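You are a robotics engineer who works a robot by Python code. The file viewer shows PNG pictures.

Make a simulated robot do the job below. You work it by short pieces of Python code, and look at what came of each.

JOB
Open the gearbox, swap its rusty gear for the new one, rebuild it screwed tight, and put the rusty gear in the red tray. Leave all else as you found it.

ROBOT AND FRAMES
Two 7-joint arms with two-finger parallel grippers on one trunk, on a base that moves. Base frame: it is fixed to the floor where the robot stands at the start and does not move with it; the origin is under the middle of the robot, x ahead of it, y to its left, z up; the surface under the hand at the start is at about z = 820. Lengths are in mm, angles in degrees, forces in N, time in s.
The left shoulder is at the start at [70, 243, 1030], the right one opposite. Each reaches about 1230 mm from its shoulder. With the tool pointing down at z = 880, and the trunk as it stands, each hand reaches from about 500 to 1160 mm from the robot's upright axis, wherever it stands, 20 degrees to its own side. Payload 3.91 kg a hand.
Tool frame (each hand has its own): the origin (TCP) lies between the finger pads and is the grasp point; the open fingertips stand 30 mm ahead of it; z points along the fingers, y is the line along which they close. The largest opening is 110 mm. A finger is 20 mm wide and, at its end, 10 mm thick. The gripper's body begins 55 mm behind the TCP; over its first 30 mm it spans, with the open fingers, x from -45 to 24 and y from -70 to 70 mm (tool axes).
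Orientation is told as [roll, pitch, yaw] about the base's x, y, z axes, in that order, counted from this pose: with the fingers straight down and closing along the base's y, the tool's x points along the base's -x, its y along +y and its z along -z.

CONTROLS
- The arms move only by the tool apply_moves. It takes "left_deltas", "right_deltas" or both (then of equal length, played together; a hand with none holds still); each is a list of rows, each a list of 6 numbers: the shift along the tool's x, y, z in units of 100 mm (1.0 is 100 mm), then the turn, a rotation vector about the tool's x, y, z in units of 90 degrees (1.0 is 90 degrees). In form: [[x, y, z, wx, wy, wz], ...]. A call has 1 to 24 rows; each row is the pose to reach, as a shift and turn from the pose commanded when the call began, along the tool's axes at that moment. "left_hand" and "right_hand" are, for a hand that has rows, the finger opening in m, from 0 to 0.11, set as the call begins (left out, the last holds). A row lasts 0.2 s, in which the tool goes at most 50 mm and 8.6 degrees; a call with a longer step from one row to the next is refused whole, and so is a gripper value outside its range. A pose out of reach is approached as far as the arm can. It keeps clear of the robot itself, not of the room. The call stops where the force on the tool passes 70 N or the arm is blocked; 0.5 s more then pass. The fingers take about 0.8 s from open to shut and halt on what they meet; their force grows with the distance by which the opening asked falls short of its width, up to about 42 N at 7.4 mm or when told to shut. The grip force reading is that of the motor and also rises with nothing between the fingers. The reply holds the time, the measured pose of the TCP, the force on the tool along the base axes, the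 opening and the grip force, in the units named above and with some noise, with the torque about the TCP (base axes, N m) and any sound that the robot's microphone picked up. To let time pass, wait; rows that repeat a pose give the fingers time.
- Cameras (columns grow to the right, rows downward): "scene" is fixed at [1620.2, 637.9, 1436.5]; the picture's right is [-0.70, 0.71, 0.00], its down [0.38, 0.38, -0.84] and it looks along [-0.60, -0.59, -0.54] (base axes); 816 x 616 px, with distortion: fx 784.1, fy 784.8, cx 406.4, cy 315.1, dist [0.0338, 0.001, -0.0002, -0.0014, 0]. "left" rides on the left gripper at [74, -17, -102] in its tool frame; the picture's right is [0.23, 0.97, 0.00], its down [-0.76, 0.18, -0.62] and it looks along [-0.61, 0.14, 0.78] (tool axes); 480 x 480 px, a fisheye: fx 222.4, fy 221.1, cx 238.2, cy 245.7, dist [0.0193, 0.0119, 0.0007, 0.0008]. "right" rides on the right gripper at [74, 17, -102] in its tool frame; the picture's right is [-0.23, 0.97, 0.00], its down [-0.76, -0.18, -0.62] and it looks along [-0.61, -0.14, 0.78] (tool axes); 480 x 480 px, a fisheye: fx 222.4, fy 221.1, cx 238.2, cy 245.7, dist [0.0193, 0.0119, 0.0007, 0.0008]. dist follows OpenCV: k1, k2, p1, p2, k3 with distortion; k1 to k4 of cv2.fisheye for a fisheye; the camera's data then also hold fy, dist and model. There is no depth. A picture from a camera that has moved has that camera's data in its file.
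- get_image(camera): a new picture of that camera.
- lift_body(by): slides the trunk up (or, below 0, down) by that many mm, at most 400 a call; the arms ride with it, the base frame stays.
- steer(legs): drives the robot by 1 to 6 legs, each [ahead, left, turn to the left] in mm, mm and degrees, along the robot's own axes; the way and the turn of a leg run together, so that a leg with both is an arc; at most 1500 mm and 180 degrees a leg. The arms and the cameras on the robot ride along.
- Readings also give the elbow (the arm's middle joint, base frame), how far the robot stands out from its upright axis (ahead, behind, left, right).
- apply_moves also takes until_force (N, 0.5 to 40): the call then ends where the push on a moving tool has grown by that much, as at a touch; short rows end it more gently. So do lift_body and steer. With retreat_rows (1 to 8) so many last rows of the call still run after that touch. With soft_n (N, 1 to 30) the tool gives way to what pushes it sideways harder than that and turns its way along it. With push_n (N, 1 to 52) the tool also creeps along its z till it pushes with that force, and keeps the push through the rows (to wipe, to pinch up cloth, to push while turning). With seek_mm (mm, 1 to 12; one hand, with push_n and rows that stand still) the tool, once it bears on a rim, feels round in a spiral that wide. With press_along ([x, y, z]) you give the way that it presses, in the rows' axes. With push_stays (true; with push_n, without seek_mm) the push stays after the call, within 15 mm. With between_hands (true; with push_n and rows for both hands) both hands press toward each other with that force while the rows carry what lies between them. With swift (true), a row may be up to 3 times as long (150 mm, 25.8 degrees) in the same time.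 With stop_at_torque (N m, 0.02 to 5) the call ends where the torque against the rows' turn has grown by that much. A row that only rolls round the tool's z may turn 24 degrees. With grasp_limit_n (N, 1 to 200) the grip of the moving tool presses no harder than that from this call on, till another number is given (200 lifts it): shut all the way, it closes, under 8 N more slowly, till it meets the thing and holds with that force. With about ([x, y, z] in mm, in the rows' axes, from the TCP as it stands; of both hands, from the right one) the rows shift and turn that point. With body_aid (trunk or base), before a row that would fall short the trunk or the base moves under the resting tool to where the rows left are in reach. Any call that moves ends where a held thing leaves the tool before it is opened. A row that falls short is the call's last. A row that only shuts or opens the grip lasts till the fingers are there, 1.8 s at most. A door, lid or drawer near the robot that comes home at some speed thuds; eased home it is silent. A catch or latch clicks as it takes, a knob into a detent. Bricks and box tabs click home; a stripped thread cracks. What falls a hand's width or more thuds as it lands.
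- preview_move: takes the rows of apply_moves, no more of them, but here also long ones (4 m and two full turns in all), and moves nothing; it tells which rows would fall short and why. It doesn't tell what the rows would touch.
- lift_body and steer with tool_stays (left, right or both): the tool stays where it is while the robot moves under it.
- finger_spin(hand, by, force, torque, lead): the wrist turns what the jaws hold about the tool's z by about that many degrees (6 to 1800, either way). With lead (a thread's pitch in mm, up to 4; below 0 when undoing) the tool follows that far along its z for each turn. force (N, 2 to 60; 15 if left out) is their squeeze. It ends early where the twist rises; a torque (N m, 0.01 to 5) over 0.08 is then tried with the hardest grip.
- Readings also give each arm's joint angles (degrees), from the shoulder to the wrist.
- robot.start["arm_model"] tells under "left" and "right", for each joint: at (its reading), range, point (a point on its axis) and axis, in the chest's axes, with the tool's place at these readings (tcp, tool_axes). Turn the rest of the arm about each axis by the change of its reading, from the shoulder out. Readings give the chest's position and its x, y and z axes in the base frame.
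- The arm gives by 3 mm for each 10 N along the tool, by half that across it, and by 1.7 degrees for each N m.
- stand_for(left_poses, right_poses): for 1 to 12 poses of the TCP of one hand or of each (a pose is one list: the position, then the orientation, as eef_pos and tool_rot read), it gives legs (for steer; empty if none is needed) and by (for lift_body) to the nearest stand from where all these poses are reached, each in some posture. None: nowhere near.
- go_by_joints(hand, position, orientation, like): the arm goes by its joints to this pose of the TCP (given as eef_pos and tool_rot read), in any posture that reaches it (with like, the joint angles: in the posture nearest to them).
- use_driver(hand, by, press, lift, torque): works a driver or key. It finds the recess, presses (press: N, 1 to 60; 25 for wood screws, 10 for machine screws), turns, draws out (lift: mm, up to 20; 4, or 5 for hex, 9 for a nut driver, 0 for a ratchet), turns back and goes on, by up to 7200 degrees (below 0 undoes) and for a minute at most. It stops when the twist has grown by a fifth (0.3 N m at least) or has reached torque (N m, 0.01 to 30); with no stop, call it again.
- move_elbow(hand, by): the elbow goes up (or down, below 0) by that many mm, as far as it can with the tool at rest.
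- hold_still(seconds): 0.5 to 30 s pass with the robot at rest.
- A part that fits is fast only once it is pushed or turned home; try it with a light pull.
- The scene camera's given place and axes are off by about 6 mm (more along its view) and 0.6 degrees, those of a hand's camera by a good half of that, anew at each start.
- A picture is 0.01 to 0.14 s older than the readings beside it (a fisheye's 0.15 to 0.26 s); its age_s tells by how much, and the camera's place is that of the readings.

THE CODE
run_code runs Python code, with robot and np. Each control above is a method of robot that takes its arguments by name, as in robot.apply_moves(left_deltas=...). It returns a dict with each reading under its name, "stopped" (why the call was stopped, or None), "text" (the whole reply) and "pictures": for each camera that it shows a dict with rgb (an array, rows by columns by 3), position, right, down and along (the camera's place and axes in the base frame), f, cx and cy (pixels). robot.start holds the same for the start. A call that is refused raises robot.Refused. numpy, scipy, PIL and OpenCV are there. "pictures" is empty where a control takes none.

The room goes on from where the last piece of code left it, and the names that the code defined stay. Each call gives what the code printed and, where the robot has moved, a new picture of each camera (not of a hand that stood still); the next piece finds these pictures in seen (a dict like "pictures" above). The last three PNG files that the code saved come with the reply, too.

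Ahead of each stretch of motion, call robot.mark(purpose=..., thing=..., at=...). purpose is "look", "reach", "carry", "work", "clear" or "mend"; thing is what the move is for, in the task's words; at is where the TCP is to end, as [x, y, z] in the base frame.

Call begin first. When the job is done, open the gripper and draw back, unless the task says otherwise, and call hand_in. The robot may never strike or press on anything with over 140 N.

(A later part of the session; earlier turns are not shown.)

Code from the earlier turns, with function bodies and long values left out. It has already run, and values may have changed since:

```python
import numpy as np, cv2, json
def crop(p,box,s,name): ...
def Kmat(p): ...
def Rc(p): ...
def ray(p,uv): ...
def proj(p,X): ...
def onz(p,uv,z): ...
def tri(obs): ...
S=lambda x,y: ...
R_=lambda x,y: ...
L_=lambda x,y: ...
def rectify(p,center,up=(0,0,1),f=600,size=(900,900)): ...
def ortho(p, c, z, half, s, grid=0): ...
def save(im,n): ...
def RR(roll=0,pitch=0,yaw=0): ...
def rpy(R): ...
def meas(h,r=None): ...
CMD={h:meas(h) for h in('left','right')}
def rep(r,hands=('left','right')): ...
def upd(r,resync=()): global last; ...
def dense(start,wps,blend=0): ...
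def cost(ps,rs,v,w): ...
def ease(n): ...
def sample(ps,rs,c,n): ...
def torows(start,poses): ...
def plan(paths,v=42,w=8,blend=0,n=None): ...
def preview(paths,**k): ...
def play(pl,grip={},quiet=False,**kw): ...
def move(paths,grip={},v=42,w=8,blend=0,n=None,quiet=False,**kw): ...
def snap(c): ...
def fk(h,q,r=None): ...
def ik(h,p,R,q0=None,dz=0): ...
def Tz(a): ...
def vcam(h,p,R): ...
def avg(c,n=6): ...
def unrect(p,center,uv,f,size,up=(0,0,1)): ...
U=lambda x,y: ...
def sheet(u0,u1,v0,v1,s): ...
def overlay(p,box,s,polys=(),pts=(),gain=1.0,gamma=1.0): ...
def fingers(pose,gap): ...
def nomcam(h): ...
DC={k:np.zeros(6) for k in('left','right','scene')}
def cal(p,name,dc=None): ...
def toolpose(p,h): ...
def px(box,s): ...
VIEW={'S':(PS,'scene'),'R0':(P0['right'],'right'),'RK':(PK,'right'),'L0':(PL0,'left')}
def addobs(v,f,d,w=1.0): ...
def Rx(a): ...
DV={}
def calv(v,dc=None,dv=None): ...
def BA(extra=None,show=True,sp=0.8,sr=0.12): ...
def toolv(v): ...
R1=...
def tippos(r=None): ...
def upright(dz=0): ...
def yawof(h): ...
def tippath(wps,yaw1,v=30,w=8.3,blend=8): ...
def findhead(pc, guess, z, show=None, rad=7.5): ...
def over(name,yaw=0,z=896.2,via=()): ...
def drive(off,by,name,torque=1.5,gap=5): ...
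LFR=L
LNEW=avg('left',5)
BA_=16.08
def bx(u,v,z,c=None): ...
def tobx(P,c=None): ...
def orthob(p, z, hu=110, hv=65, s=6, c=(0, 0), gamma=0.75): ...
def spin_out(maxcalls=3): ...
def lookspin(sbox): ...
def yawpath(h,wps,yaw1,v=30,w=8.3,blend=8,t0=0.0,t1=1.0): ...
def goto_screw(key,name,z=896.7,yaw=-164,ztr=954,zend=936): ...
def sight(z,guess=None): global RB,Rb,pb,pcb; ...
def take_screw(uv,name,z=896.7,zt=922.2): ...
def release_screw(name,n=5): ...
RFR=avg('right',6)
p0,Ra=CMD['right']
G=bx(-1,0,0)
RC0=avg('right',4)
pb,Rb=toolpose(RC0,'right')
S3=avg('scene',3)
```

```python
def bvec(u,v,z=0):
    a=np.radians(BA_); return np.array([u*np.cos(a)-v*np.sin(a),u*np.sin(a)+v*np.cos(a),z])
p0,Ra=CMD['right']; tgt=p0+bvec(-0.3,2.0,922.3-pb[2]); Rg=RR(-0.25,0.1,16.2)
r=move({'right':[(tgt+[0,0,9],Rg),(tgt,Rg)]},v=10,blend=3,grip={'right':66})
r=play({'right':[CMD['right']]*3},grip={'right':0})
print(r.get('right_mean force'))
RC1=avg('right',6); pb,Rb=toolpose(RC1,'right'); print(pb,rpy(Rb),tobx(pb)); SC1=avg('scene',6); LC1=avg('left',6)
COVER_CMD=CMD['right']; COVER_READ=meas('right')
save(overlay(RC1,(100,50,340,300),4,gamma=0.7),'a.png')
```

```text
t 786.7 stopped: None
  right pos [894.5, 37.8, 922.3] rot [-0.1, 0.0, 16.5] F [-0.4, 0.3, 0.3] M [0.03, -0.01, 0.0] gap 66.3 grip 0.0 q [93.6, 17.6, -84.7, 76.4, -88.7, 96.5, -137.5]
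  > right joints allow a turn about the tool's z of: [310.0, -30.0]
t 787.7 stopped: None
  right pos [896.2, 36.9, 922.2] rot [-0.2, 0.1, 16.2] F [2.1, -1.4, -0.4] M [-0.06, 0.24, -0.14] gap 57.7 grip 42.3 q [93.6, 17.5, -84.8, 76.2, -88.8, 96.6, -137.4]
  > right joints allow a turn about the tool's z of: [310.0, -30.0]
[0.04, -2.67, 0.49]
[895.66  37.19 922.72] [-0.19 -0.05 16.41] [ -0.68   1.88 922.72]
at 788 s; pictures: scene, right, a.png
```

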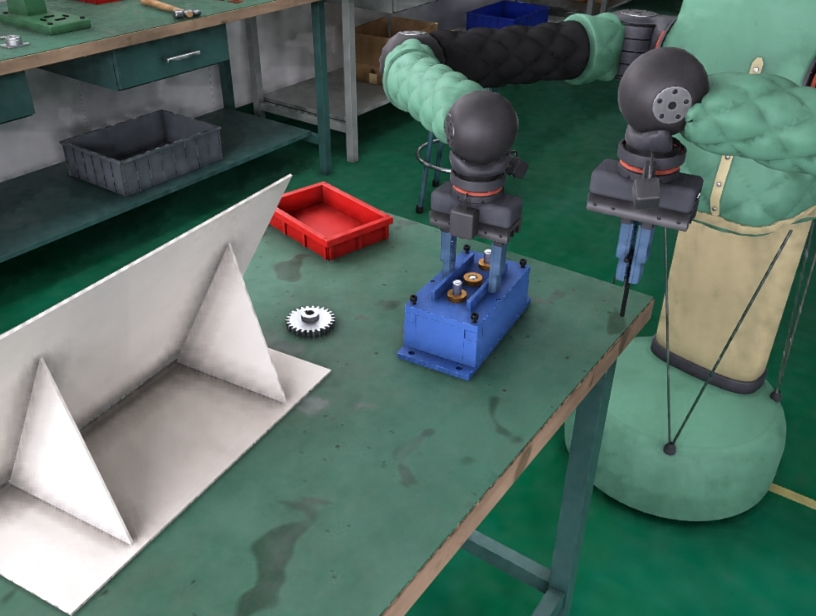

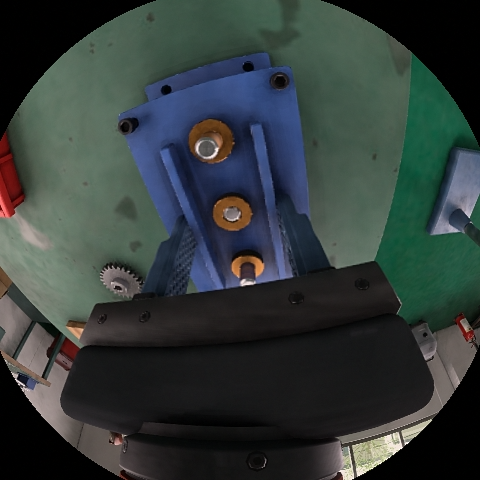

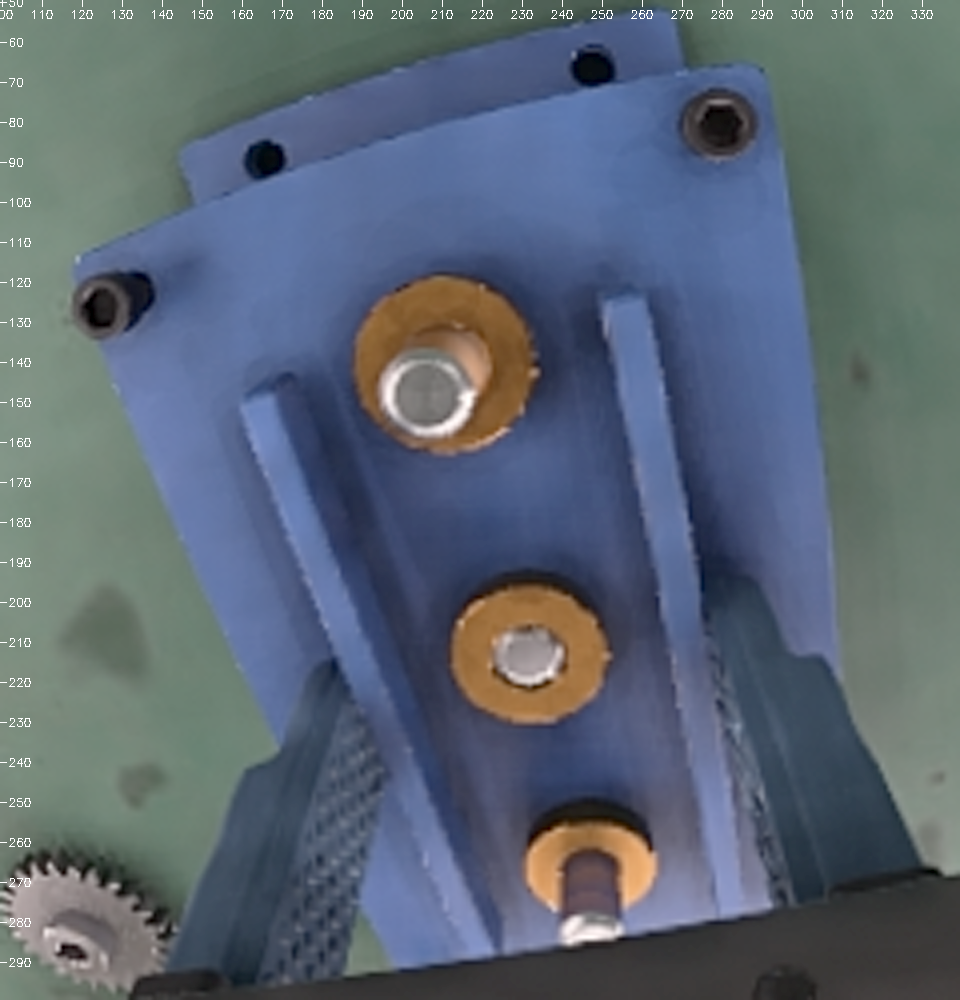

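```python
robot.mark(purpose='carry',thing='gearbox cover',at=[815,-145,860])
p0,Ra=CMD['right']; p0=p0+[0.1,-0.3,0]; Ra=RR(-0.25,0.1,16.05)
r=play({'right':[(p0+[0,0,2*(i+1)],Ra) for i in range(7)]},until_force=22)
RC2=avg('right',3); S3=avg('scene',3); pb,Rb=toolpose(RC2,'right'); print(pb,rpy(Rb))
save(overlay(S3,(390,200,545,385),6,gamma=0.7),'b.png')
save(overlay(RC2,(100,50,340,300),4,gamma=0.7),'a.png')
```

```text
t 789.6 stopped: None
  right pos [894.8, 37.7, 936.8] rot [-0.3, 0.1, 16.3] F [1.6, -1.1, -6.6] M [-0.04, 0.0, 0.0] gap 57.7 grip 41.6 q [94.4, 17.4, -84.5, 76.2, -88.3, 97.4, -137.4]
  > right joints allow a turn about the tool's z of: [310.0, -30.0]
[895.78  36.93 935.75] [-0.28  0.03 16.43]
at 790 s; pictures: scene, right, b.png, a.png
```

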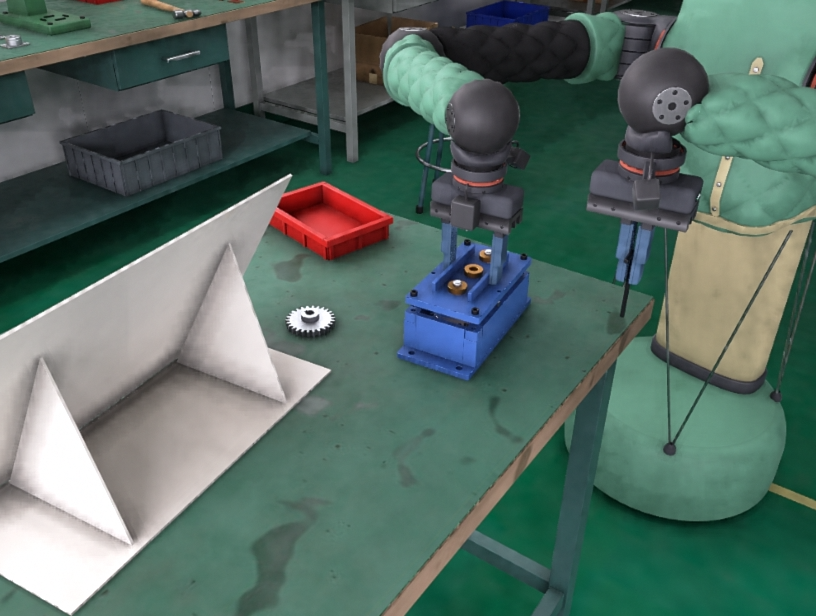

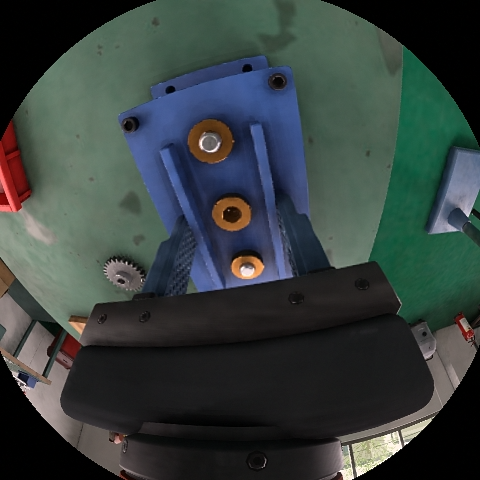

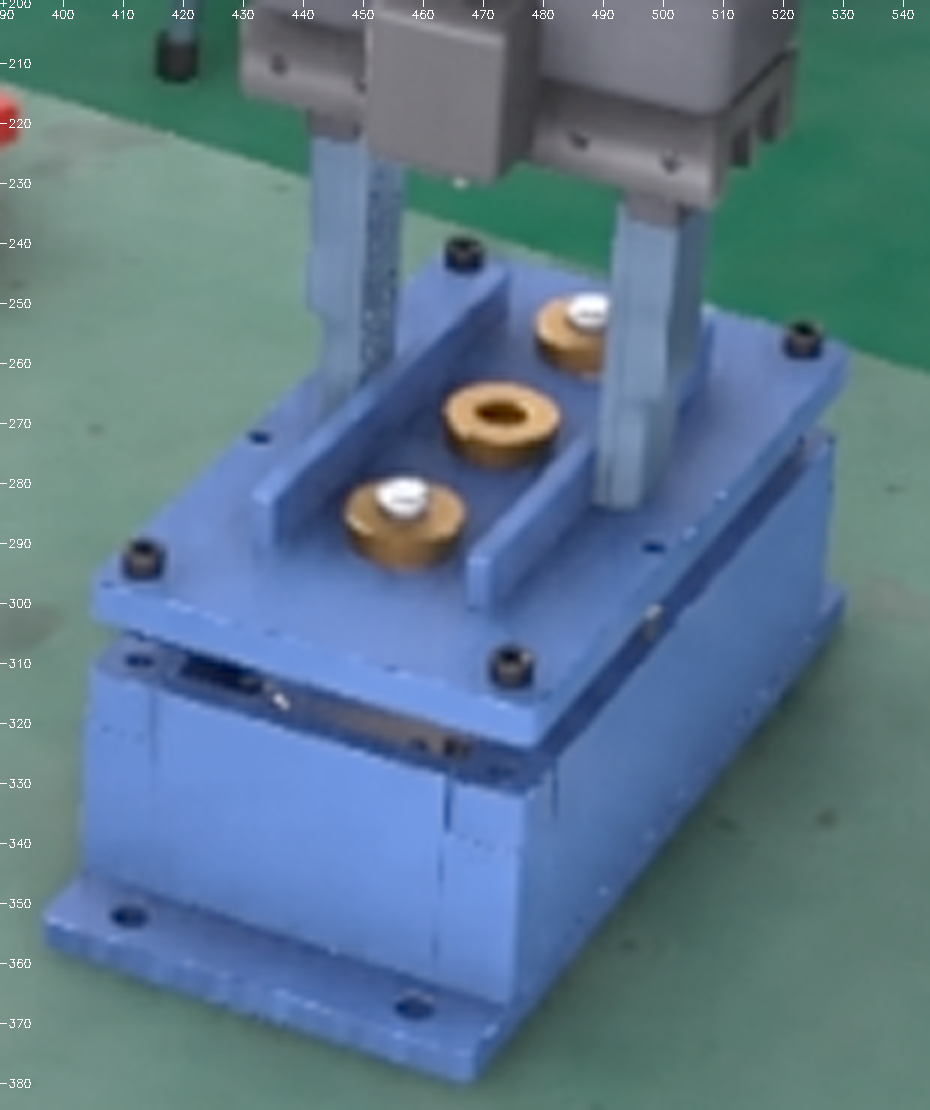

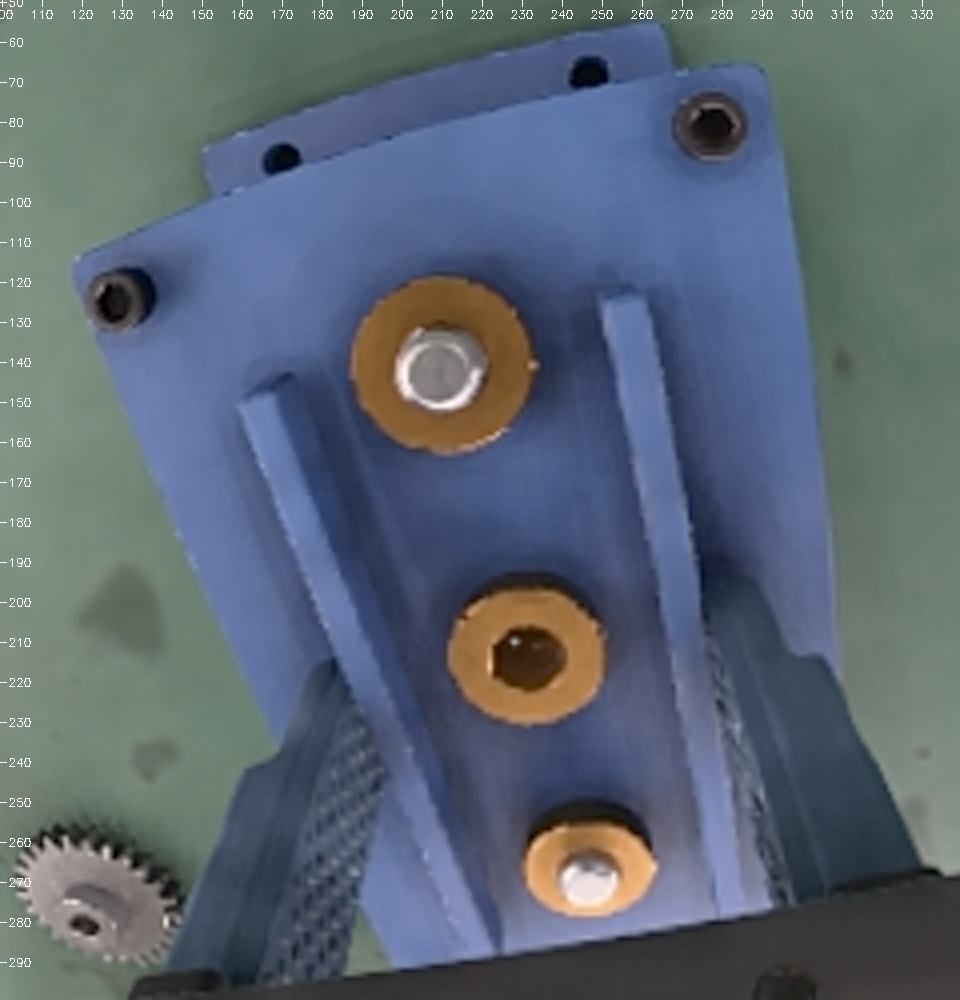

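```python
p0,Ra=CMD['right']
r=play({'right':[(p0+[0,0,z],Ra) for z in(4,9,14,19,25)]},until_force=12)
if not r['stopped']:
    RC3=avg('right',3)
    COVSET=np.array([815.,-145,0])
    r=move({'right':[((p0[0],p0[1],990),Ra),((COVSET[0],COVSET[1],985),Ra),((COVSET[0],COVSET[1],873),Ra)]},v=28,blend=22)
    p0,Ra=CMD['right']
    r=play({'right':[(p0-[0,0,1.5*(i+1)],Ra) for i in range(12)]},until_force=5)
RC4=avg('right',4); S3=avg('scene',5); LA=avg('left',5); pb,Rb=toolpose(RC4,'right'); print(pb,rpy(Rb))
save(overlay(S3,(350,180,545,385),5,gamma=0.7),'b.png')
save(orthob(cal(LA,'left'),870,s=5),'a.png')
save(overlay(RC4,(100,50,480,300),3,gamma=0.7),'c.png')
```

```text
t 791.5 stopped: None
  right pos [894.1, 37.2, 962.9] rot [-0.2, 0.2, 16.3] F [0.3, -0.1, -7.6] M [0.0, 0.02, 0.05] gap 57.7 grip 42.0 q [95.8, 17.2, -83.7, 75.5, -87.2, 98.9, -137.6]
  > right joints allow a turn about the tool's z of: [310.0, -30.0]
t 794.5 stopped: None
  right pos [814.7, -147.7, 873.5] rot [-0.2, 0.1, 16.3] F [-0.1, -0.2, -6.5] M [0.04, 0.02, -0.02] gap 57.7 grip 41.9 q [89.9, 38.9, -84.8, 97.8, -90.0, 94.9, -137.6]
  > right joints allow a turn about the tool's z of: [310.0, -30.0]
t 797.1 stopped: stopped in row 11 (right hand): the force on the tool changed by as much as was asked; the commanded pose now lies on the row's line, as far along as the tool got
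  right pos [815.6, -147.1, 860.0] rot [-0.1, 0.0, 16.3] F [0.5, -0.7, -4.8] M [-0.14, 0.07, 0.05] gap 57.7 grip 41.6 q [89.1, 39.0, -85.1, 97.9, -90.8, 94.1, -137.5]
  > right joints allow a turn about the tool's z of: [310.0, -30.0]
  > stopped in row 11 (right hand): the force on the tool changed by as much as was asked; the commanded pose now lies on the row's line, as far along as the tool got
[ 815.18 -147.18  860.74] [-0.1  -0.08 16.45]
at 797 s; pictures: scene, right, b.png, a.png, c.png
```

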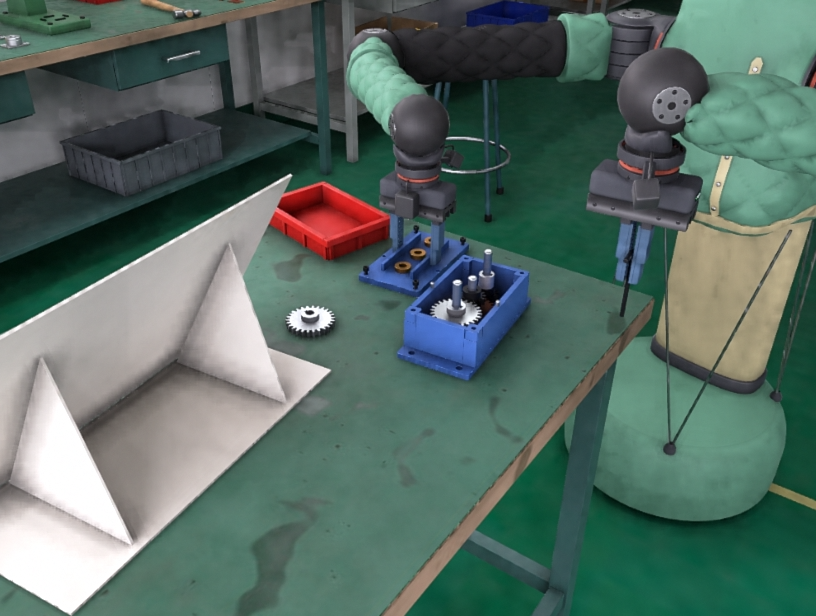

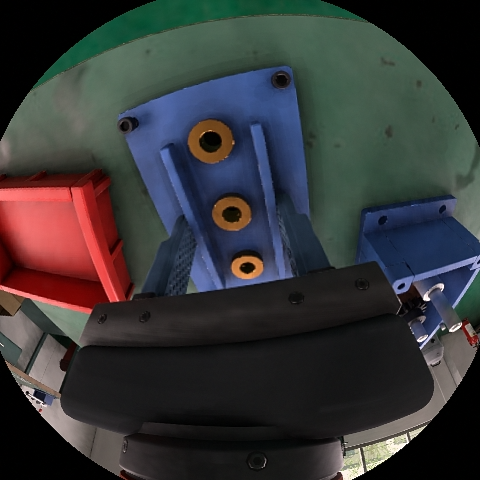

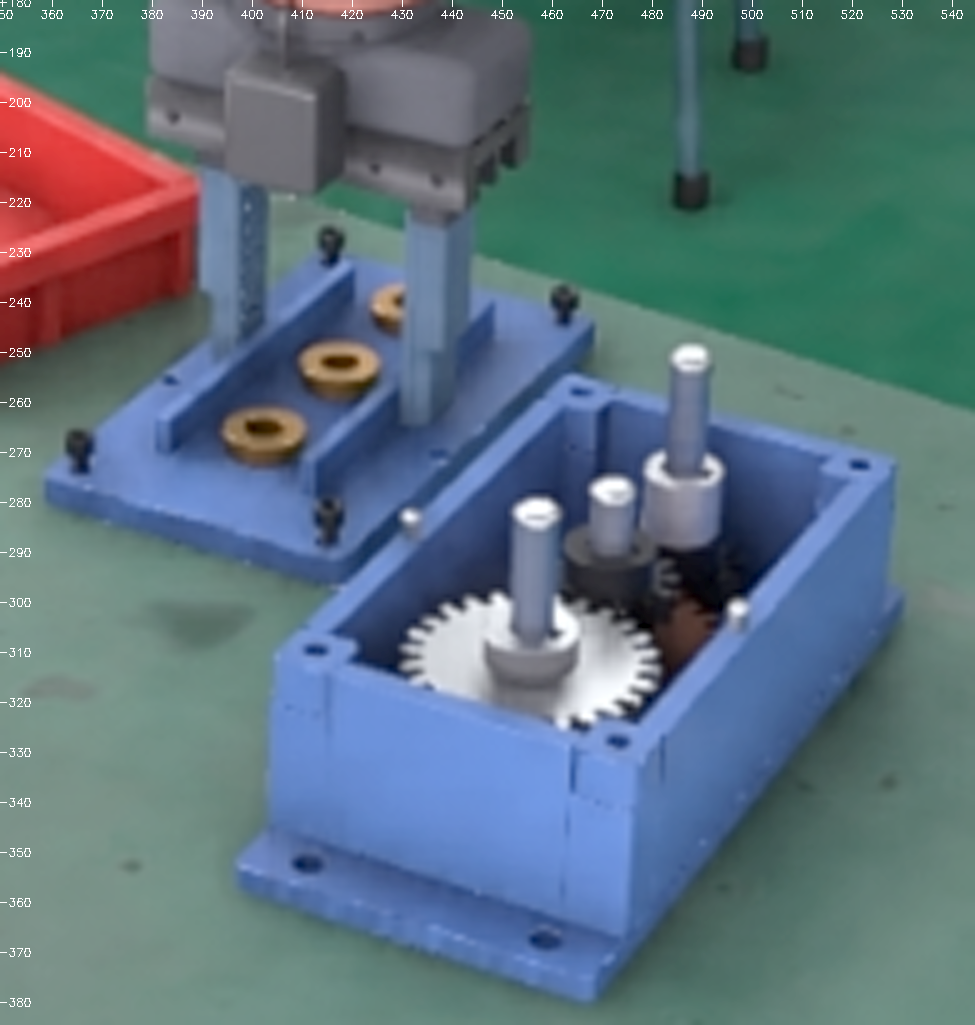

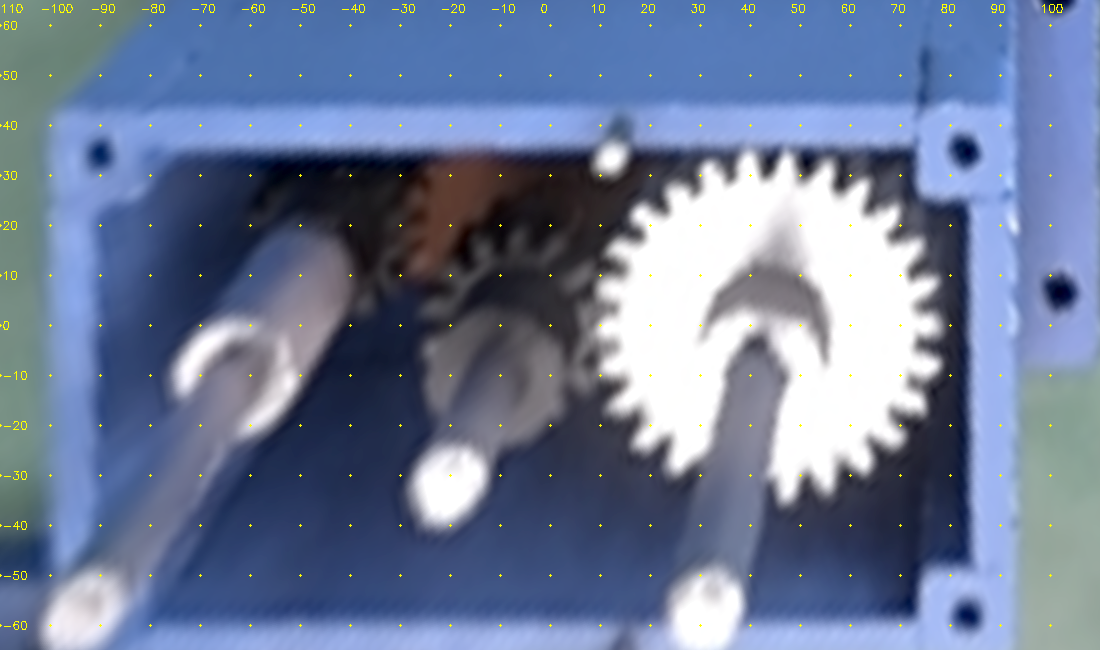

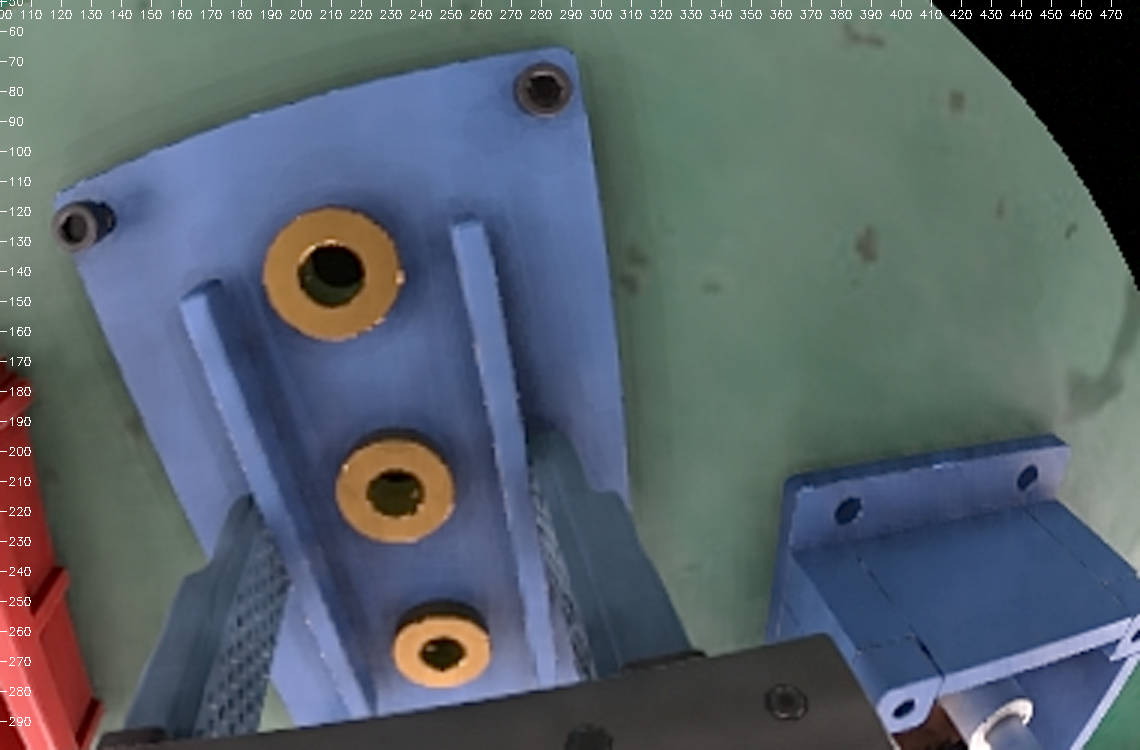

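```python
p0,Ra=CMD['right']
robot.mark(purpose='clear',thing='gearbox cover',at=[815,-147,900])
r=play({'right':[(p0-[0,0,0.8],Ra)]*2},grip={'right':72}); COVER_SET=CMD['right']; RC5=avg('right',3)
p0,Ra=CMD['right']; G=bx(42.9,0.5,0)
robot.mark(purpose='reach',thing='far gear (lies over the rusty gear)',at=[float(G[0]),float(G[1]),902.])
r=play({'right':[(p0+[0,0,10],Ra),(p0+[0,0,25],Ra)]},quiet=True)
r=play({'right':yawpath('right',[(p0[0],p0[1],965),(G[0],G[1],965),(G[0],G[1],952)],16.08,v=35,blend=25)},grip={'right':40})
RG0=avg('right',6); pb,Rb=toolpose(RG0,'right'); print(pb,rpy(Rb),tobx(pb)); SG0=avg('scene',5); LG0=avg('left',5)
save(orthob(cal(RG0,'right'),870,gamma=0.6),'a.png')
save(overlay(RG0,(130,20,330,290),4,gamma=0.6),'b.png')
```

```text
t 797.9 stopped: None
  right pos [815.1, -146.9, 859.6] rot [-0.1, 0.1, 16.3] F [0.0, -0.5, 2.4] M [0.11, 0.04, 0.04] gap 71.5 grip 0.0 q [89.0, 38.9, -85.1, 97.8, -90.7, 94.1, -137.7]
  > right joints allow a turn about the tool's z of: [310.0, -30.0]
t 801.6 stopped: None
  right pos [936.8, 49.1, 951.1] rot [0.0, 0.1, 15.9] F [0.6, -0.6, 0.5] M [-0.01, 0.01, -0.01] gap 39.5 grip 0.1 q [94.8, 13.1, -83.7, 66.6, -88.9, 98.3, -142.1]
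  > right joints allow a turn about the tool's z of: [310.0, -20.0]
[937.72  50.35 951.35] [ 0.02  0.11 16.01] [ 43.38   2.88 951.35]
at 802 s; pictures: scene, right, a.png, b.png
```

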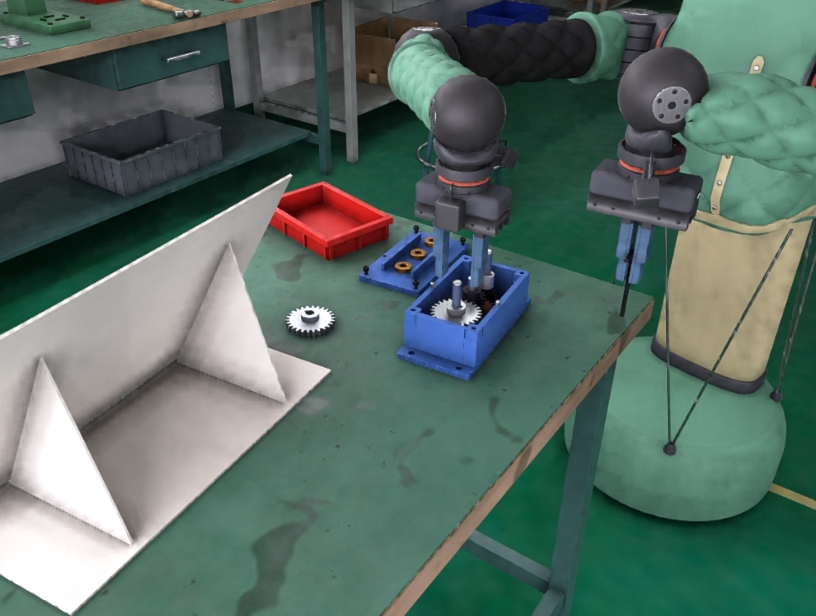

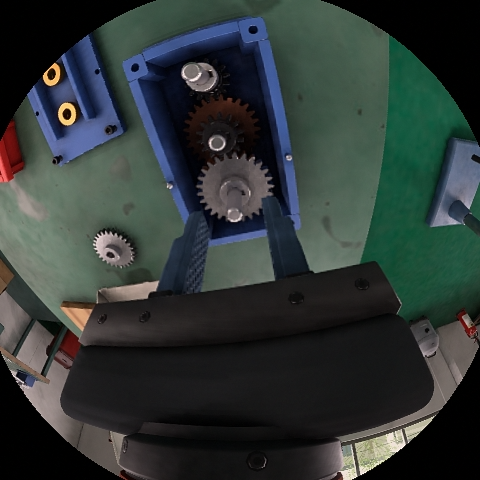

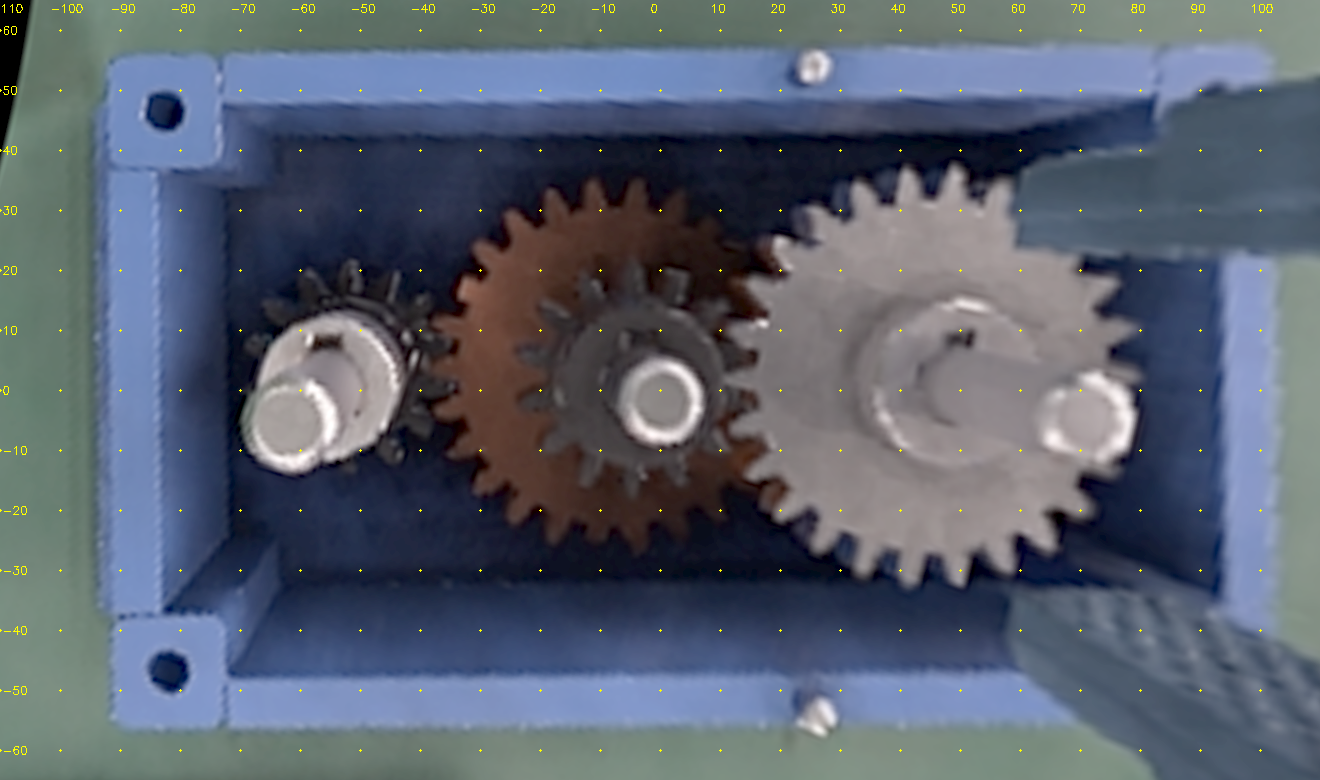

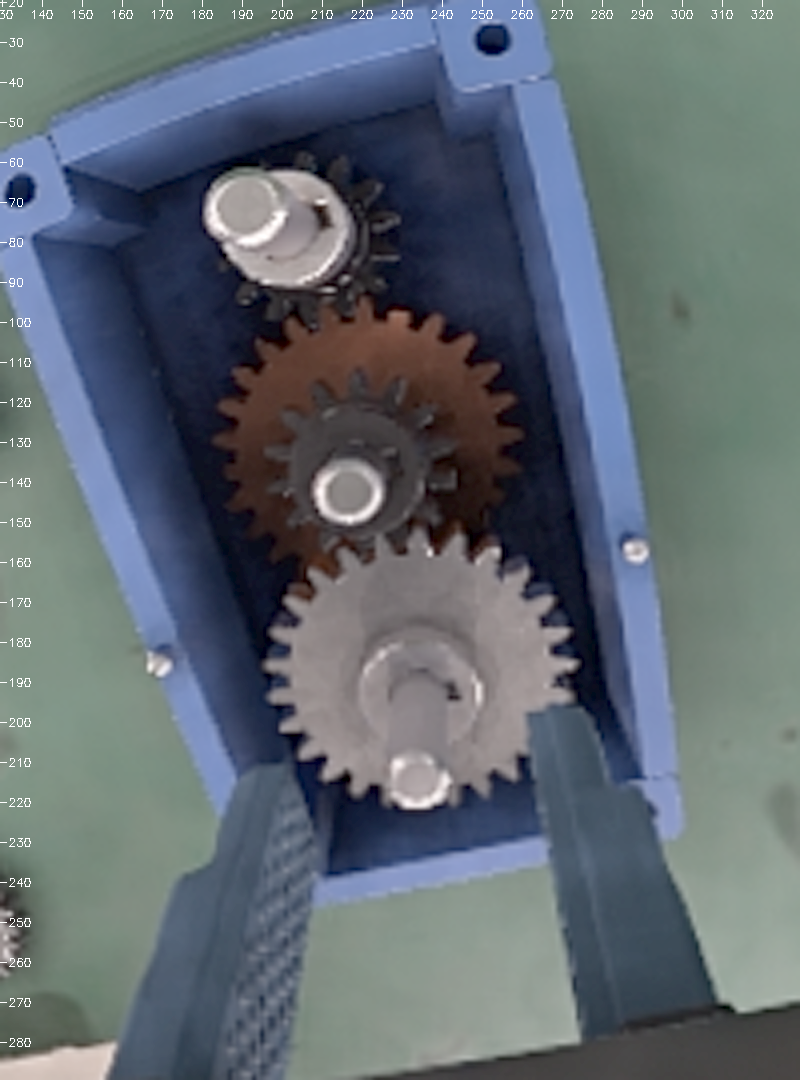

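```python
save(overlay(LG0,(340,130,465,300),6,gamma=0.8),'a.png')
save(overlay(SG0,(395,240,540,345),8,gamma=0.6),'b.png')
save(overlay(RG0,(170,50,300,230),6,gamma=0.5),'c.png')
```

```text
at 802 s; pictures: a.png, b.png, c.png
```

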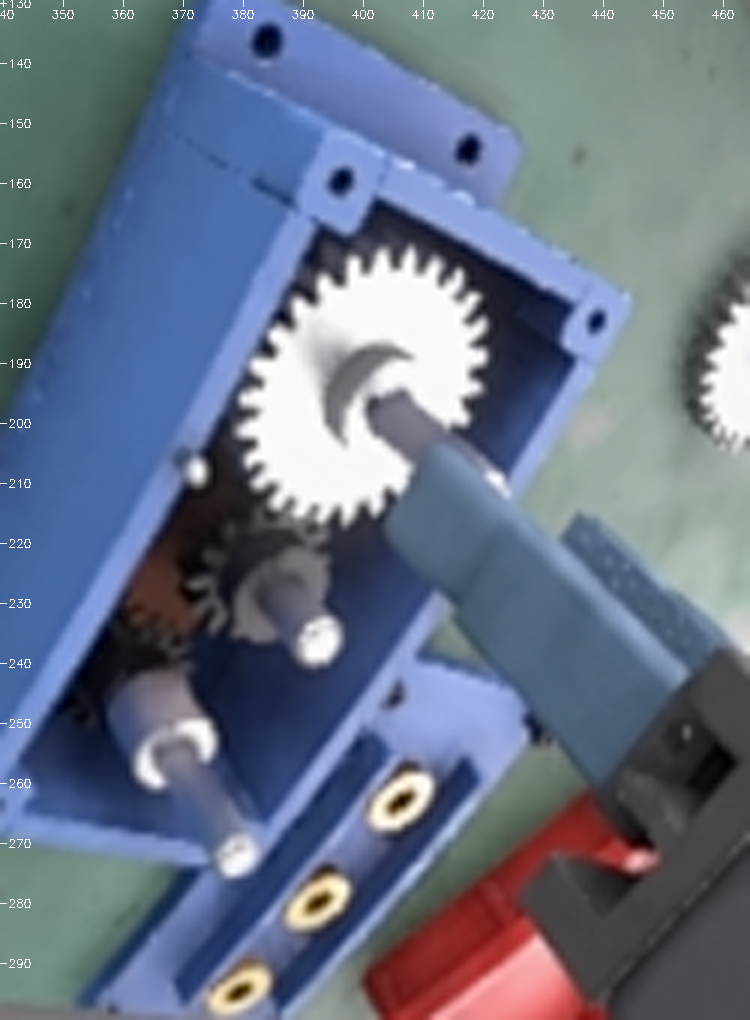

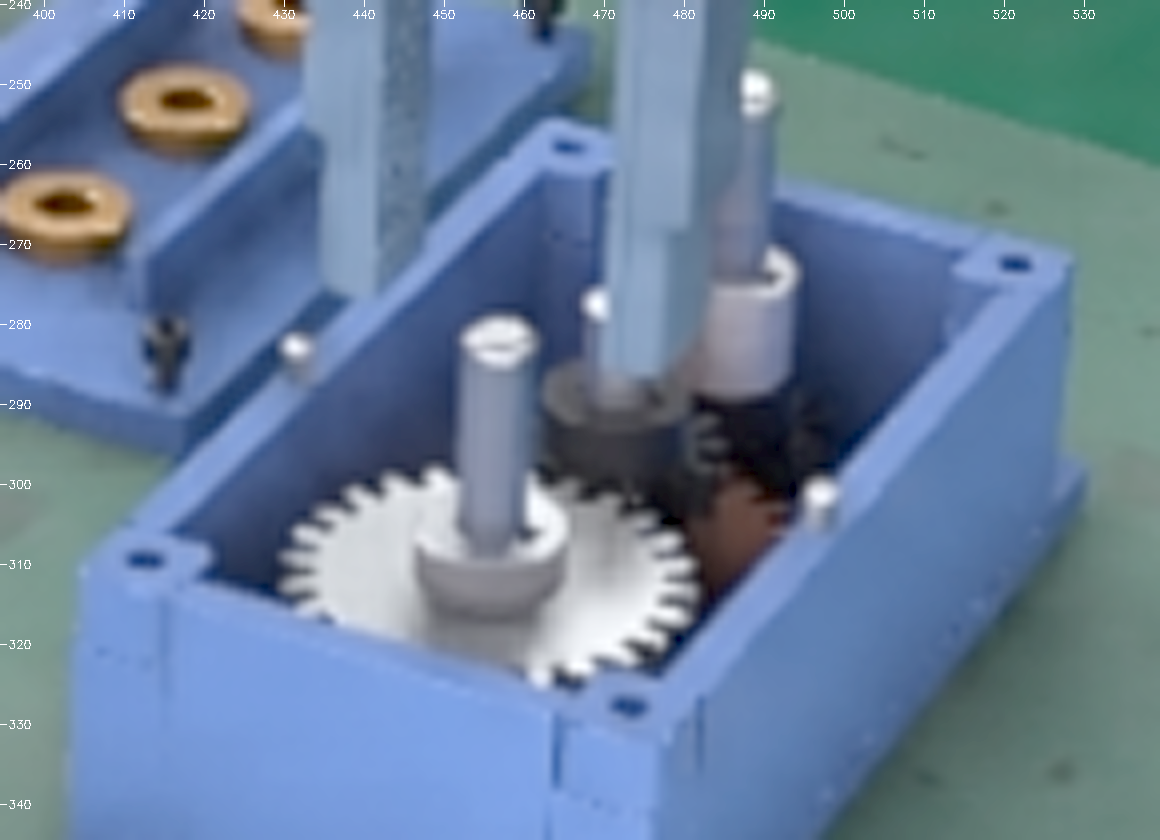

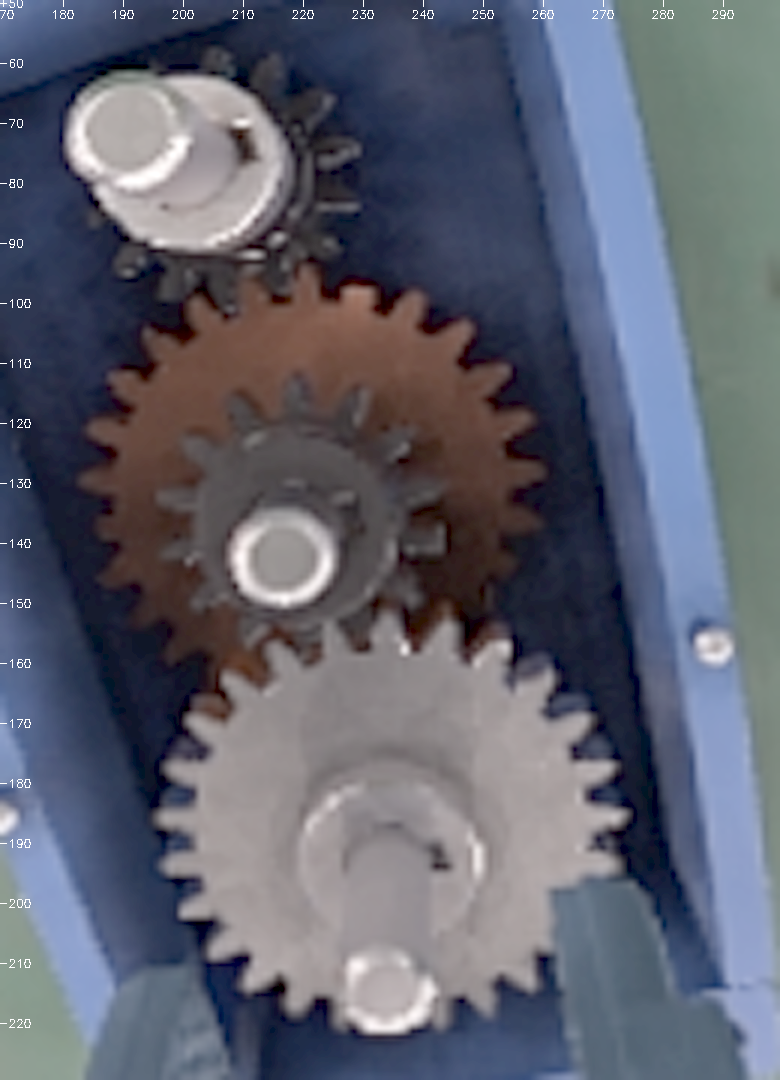

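```python
VIEW.update(RG0=(RG0,'right'),LG0=(LG0,'left'),SG0=(SG0,'scene'))
addobs('RG0',px((130,20),4),dict(tNL=(492,39),tNR=(20,190),pinL=(636,550),pinR=(158,663),shN2=(245,210),shM2=(349,491),shF2=(419,780)))
addobs('LG0',px((340,130),6),dict(tFL=(342,181),tFR=(596,320),fFL=(268,41),fFR=(469,149),pinL=(196,471),shM2=(319,640),shN2=(237,856),hubP=(281,592),topF=(363,387),spN=(176,752)))
addobs('SG0',px((395,240),8),dict(tNR=(568,147),tNL=(1015,263),tFR=(146,559),tFL=(628,705),pinR=(296,347),pinL=(820,493),shF2=(499,340),hubF=(491,527),hubP=(613,395),topF=(488,577)))
addobs('RG0',px((170,50),6),dict(hubF=(392,857),hubP=(293,522),topF=(393,822),spN=(187,161)),0.6)
addobs('S1',px((395,215),7),dict(fFR=(118,962),fFL=(447,1070)))
def extra(X):
    return np.r_[(X['tNL'][:2]-X['sNL'][:2])/0.3,(X['tNR'][:2]-X['sNR'][:2])/0.3,(X['tFL'][:2]-X['sFL'][:2])/0.3,(X['tFR'][:2]-X['sFR'][:2])/0.3,
      [(X[k][2]-X['tNL'][2])/0.1 for k in('tNR','tFL','tFR')],(X['shF2'][2]-X['shF'][2])/0.2,(X['shN2'][2]-X['shN'][2])/0.2]
X=BA(extra,show=False)
for k in('tNL','tNR','tFL','tFR','pinL','pinR','shN2','shM2','shF2','shN','shM','shF','hubF','hubP','topF','spN'): print(k,tobx(X[k]))
print(DC,DV['RG0'],DV['LG0'], 'tool',tobx(toolv('RG0')[0]))
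```

```text
tNL [-81.01  44.04 881.26]
tNR [-80.75 -43.77 881.26]
tFL [ 82.88  44.81 881.26]
tFR [ 83.28 -42.75 881.26]
pinL [ 18.63  49.7  888.37]
pinR [ 19.3  -48.54 887.65]
shN2 [-55.55   0.28 915.91]
shM2 [ -6.08   0.85 898.12]
shF2 [ 44.29   1.15 915.98]
shN [-56.07   0.61 915.89]
shM [ -6.58   0.54 898.58]
shF [ 44.1    0.94 915.96]
hubF [ 43.29   1.25 879.59]
hubP [ -6.65   0.28 879.17]
topF [ 42.95   1.21 869.06]
spN [-55.7    0.58 880.25]
{'left': array([-2.06,  0.49,  9.04, -0.37, -0.29,  0.13]), 'right': array([ 2.84, -1.73, -2.9 ,  0.11,  0.1 ,  0.19]), 'scene': array([-0.26, -1.22, 11.99,  0.21, -0.24, -0.81])} [-0.65 -1.57  0.39 -0.04  0.   -0.07] [-0.24 -0.14 -0.47  0.03  0.03 -0.03] tool [ 42.32   1.55 951.75]
at 802 s; pictures: none, as the robot has not moved
```

```python
from scipy.ndimage import map_coordinates
from scipy.optimize import minimize
def lum(p,ch=None):
    im=np.asarray(p['rgb'],float); return im.mean(2) if ch is None else im@np.array(ch,float)
def gearfit(p,c0,z,N=26,Ro=35.,Rr=29.4,ch=None,arc=None,freez=False,sign=1):
    I=lum(p,ch); th=np.radians(np.arange(0,360,0.6) if arc is None else np.concatenate([np.arange(a,b,0.6) for a,b in arc])+BA_)
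    rr=np.arange(Rr-1.5,Ro+1.6,0.5); T,Rg=np.meshgrid(th,rr)
    def samp(x):
        P=np.stack([x[0]+Rg*np.cos(T),x[1]+Rg*np.sin(T),np.full(T.shape,x[3] if freez else z)],-1); uv=proj(p,P)
        return map_coordinates(I,[uv[...,1],uv[...,0]],order=1,mode='nearest')
    def mask(ph):
        pit=2*np.pi/N; d=np.abs((T-np.radians(ph)+pit/2)%pit-pit/2)*Rg
        hw=np.interp(Rg,[Rr,Ro-2.5,Ro],[2.3,1.8,0.8]); sd=np.minimum(np.maximum(hw-d,Rr-Rg),Ro-Rg)
        return 1/(1+np.exp(-sd/0.4))
    def sc(x):
        a=samp(x);b=mask(x[2]);a=a-a.mean();b=b-b.mean(); return -sign*(a*b).sum()/np.sqrt((a*a).sum()*(b*b).sum())
    best=None
    for dx in(-1.5,0,1.5):
        for dy in(-1.5,0,1.5):
            for ph in np.arange(4)*90/N:
                x=[c0[0]+dx,c0[1]+dy,ph]+([z] if freez else []); s=sc(x)
                if best is None or s<best[0]: best=(s,x)
    x0=np.array(best[1]); s=minimize(sc,x0,method='Nelder-Mead',options=dict(initial_simplex=np.vstack([x0,x0+np.eye(len(x0))]),xatol=0.02,fatol=1e-5))
    x=s.x; return np.array([x[0],x[1],x[3] if freez else z]),(x[2]-BA_)%(360/N),-s.fun
def circ(c,r,n=36): return [np.array(c)+r*np.array([np.cos(a),np.sin(a),0]) for a in np.linspace(0,2*np.pi,n+1)]
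pg=calv('RG0')
for name,c,z,N,Ro,Rr,ch,arc in [('far',X['topF'],869.,26,35,29.4,None,[(80,280)]),('rusty',X['hubP'],848.,26,35,29.4,(1,0,-0.5),[(70,290)]),('pinion',X['hubP'],869.,14,20,14.4,(-0.6,0,1),[(80,280)])]:
    c_,ph,s=gearfit(pg,c,z,N,Ro,Rr,ch,arc); print(name,tobx(c_),'phase',ph,s)
    c_,ph,s=gearfit(pg,c,z,N,Ro,Rr,ch,arc,freez=True); print('   free z',tobx(c_),'phase',ph,s)
NG=np.array([1056.,-115,831])
ims=[]
for nm,P,h in(('LNEW',LNEW,'left'),('RFR',RFR,'right'),('LFR',LFR,'left'),('R1',R1,'right')):
    pc=cal(P,h); c_,ph,s=gearfit(pc,NG,831,freez=False); print(nm,c_,tobx(c_),ph,s)
    c2,ph,s=gearfit(pc,c_,831,freez=True); print('   free z',c2,ph,s)
    ims.append(orthob(pc,841,42,42,7,c=tobx(NG)[:2],gamma=1.3))
save(np.vstack([np.hstack(ims[:2]),np.hstack(ims[2:])]),'a.png')
save(np.hstack([orthob(pg,879.5,18,18,12,c=(u,0.5),gamma=g) for u,g in((-56,0.8),(-6.5,0.4),(43.5,1.0))]),'b.png')
```

```text
far [ 44.67   0.65 869.  ] phase 0.4766373906327708 0.9263196089980185
   free z [ 44.     0.85 870.71] phase 0.495814140559073 0.9305447901521154
rusty [ -5.88   0.54 848.  ] phase 0.4152154653686484 0.8183715363623374
   free z [ -6.05   0.71 849.83] phase 0.41865285192320734 0.820993818599857
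pinion [ -5.38   0.44 869.  ] phase 12.672729088306397 0.9210144407330407
   free z [ -5.67   0.69 871.17] phase 12.666435418255345 0.9222835100421757
LNEW [1054.94 -128.21  831.  ] [ 106.56 -201.16  831.  ] 1.159425344318116 0.2954927887328992
   free z [1052.47 -125.61  831.41] 8.140933053652397 0.5478016030014177
RFR [1052.89 -124.21  831.  ] [ 105.7  -196.75  831.  ] 8.112745288407542 0.5150489972484102
   free z [1050.56 -125.18  824.26] 1.2278861088915836 0.9596379998889638
LFR [1047.39 -111.8   831.  ] [ 103.85 -183.31  831.  ] 13.430824390232788 0.059414593545888704
   free z [1041.06 -104.55  848.81] 12.602434665065683 0.06323116429742995
R1 [1054.5  -112.62  831.  ] [ 110.45 -186.06  831.  ] 12.540385843379157 0.02661360012026512
   free z [1051.59 -118.35  814.41] 8.092068260984298 0.3089462729942216
at 802 s; pictures: a.png, b.png
```

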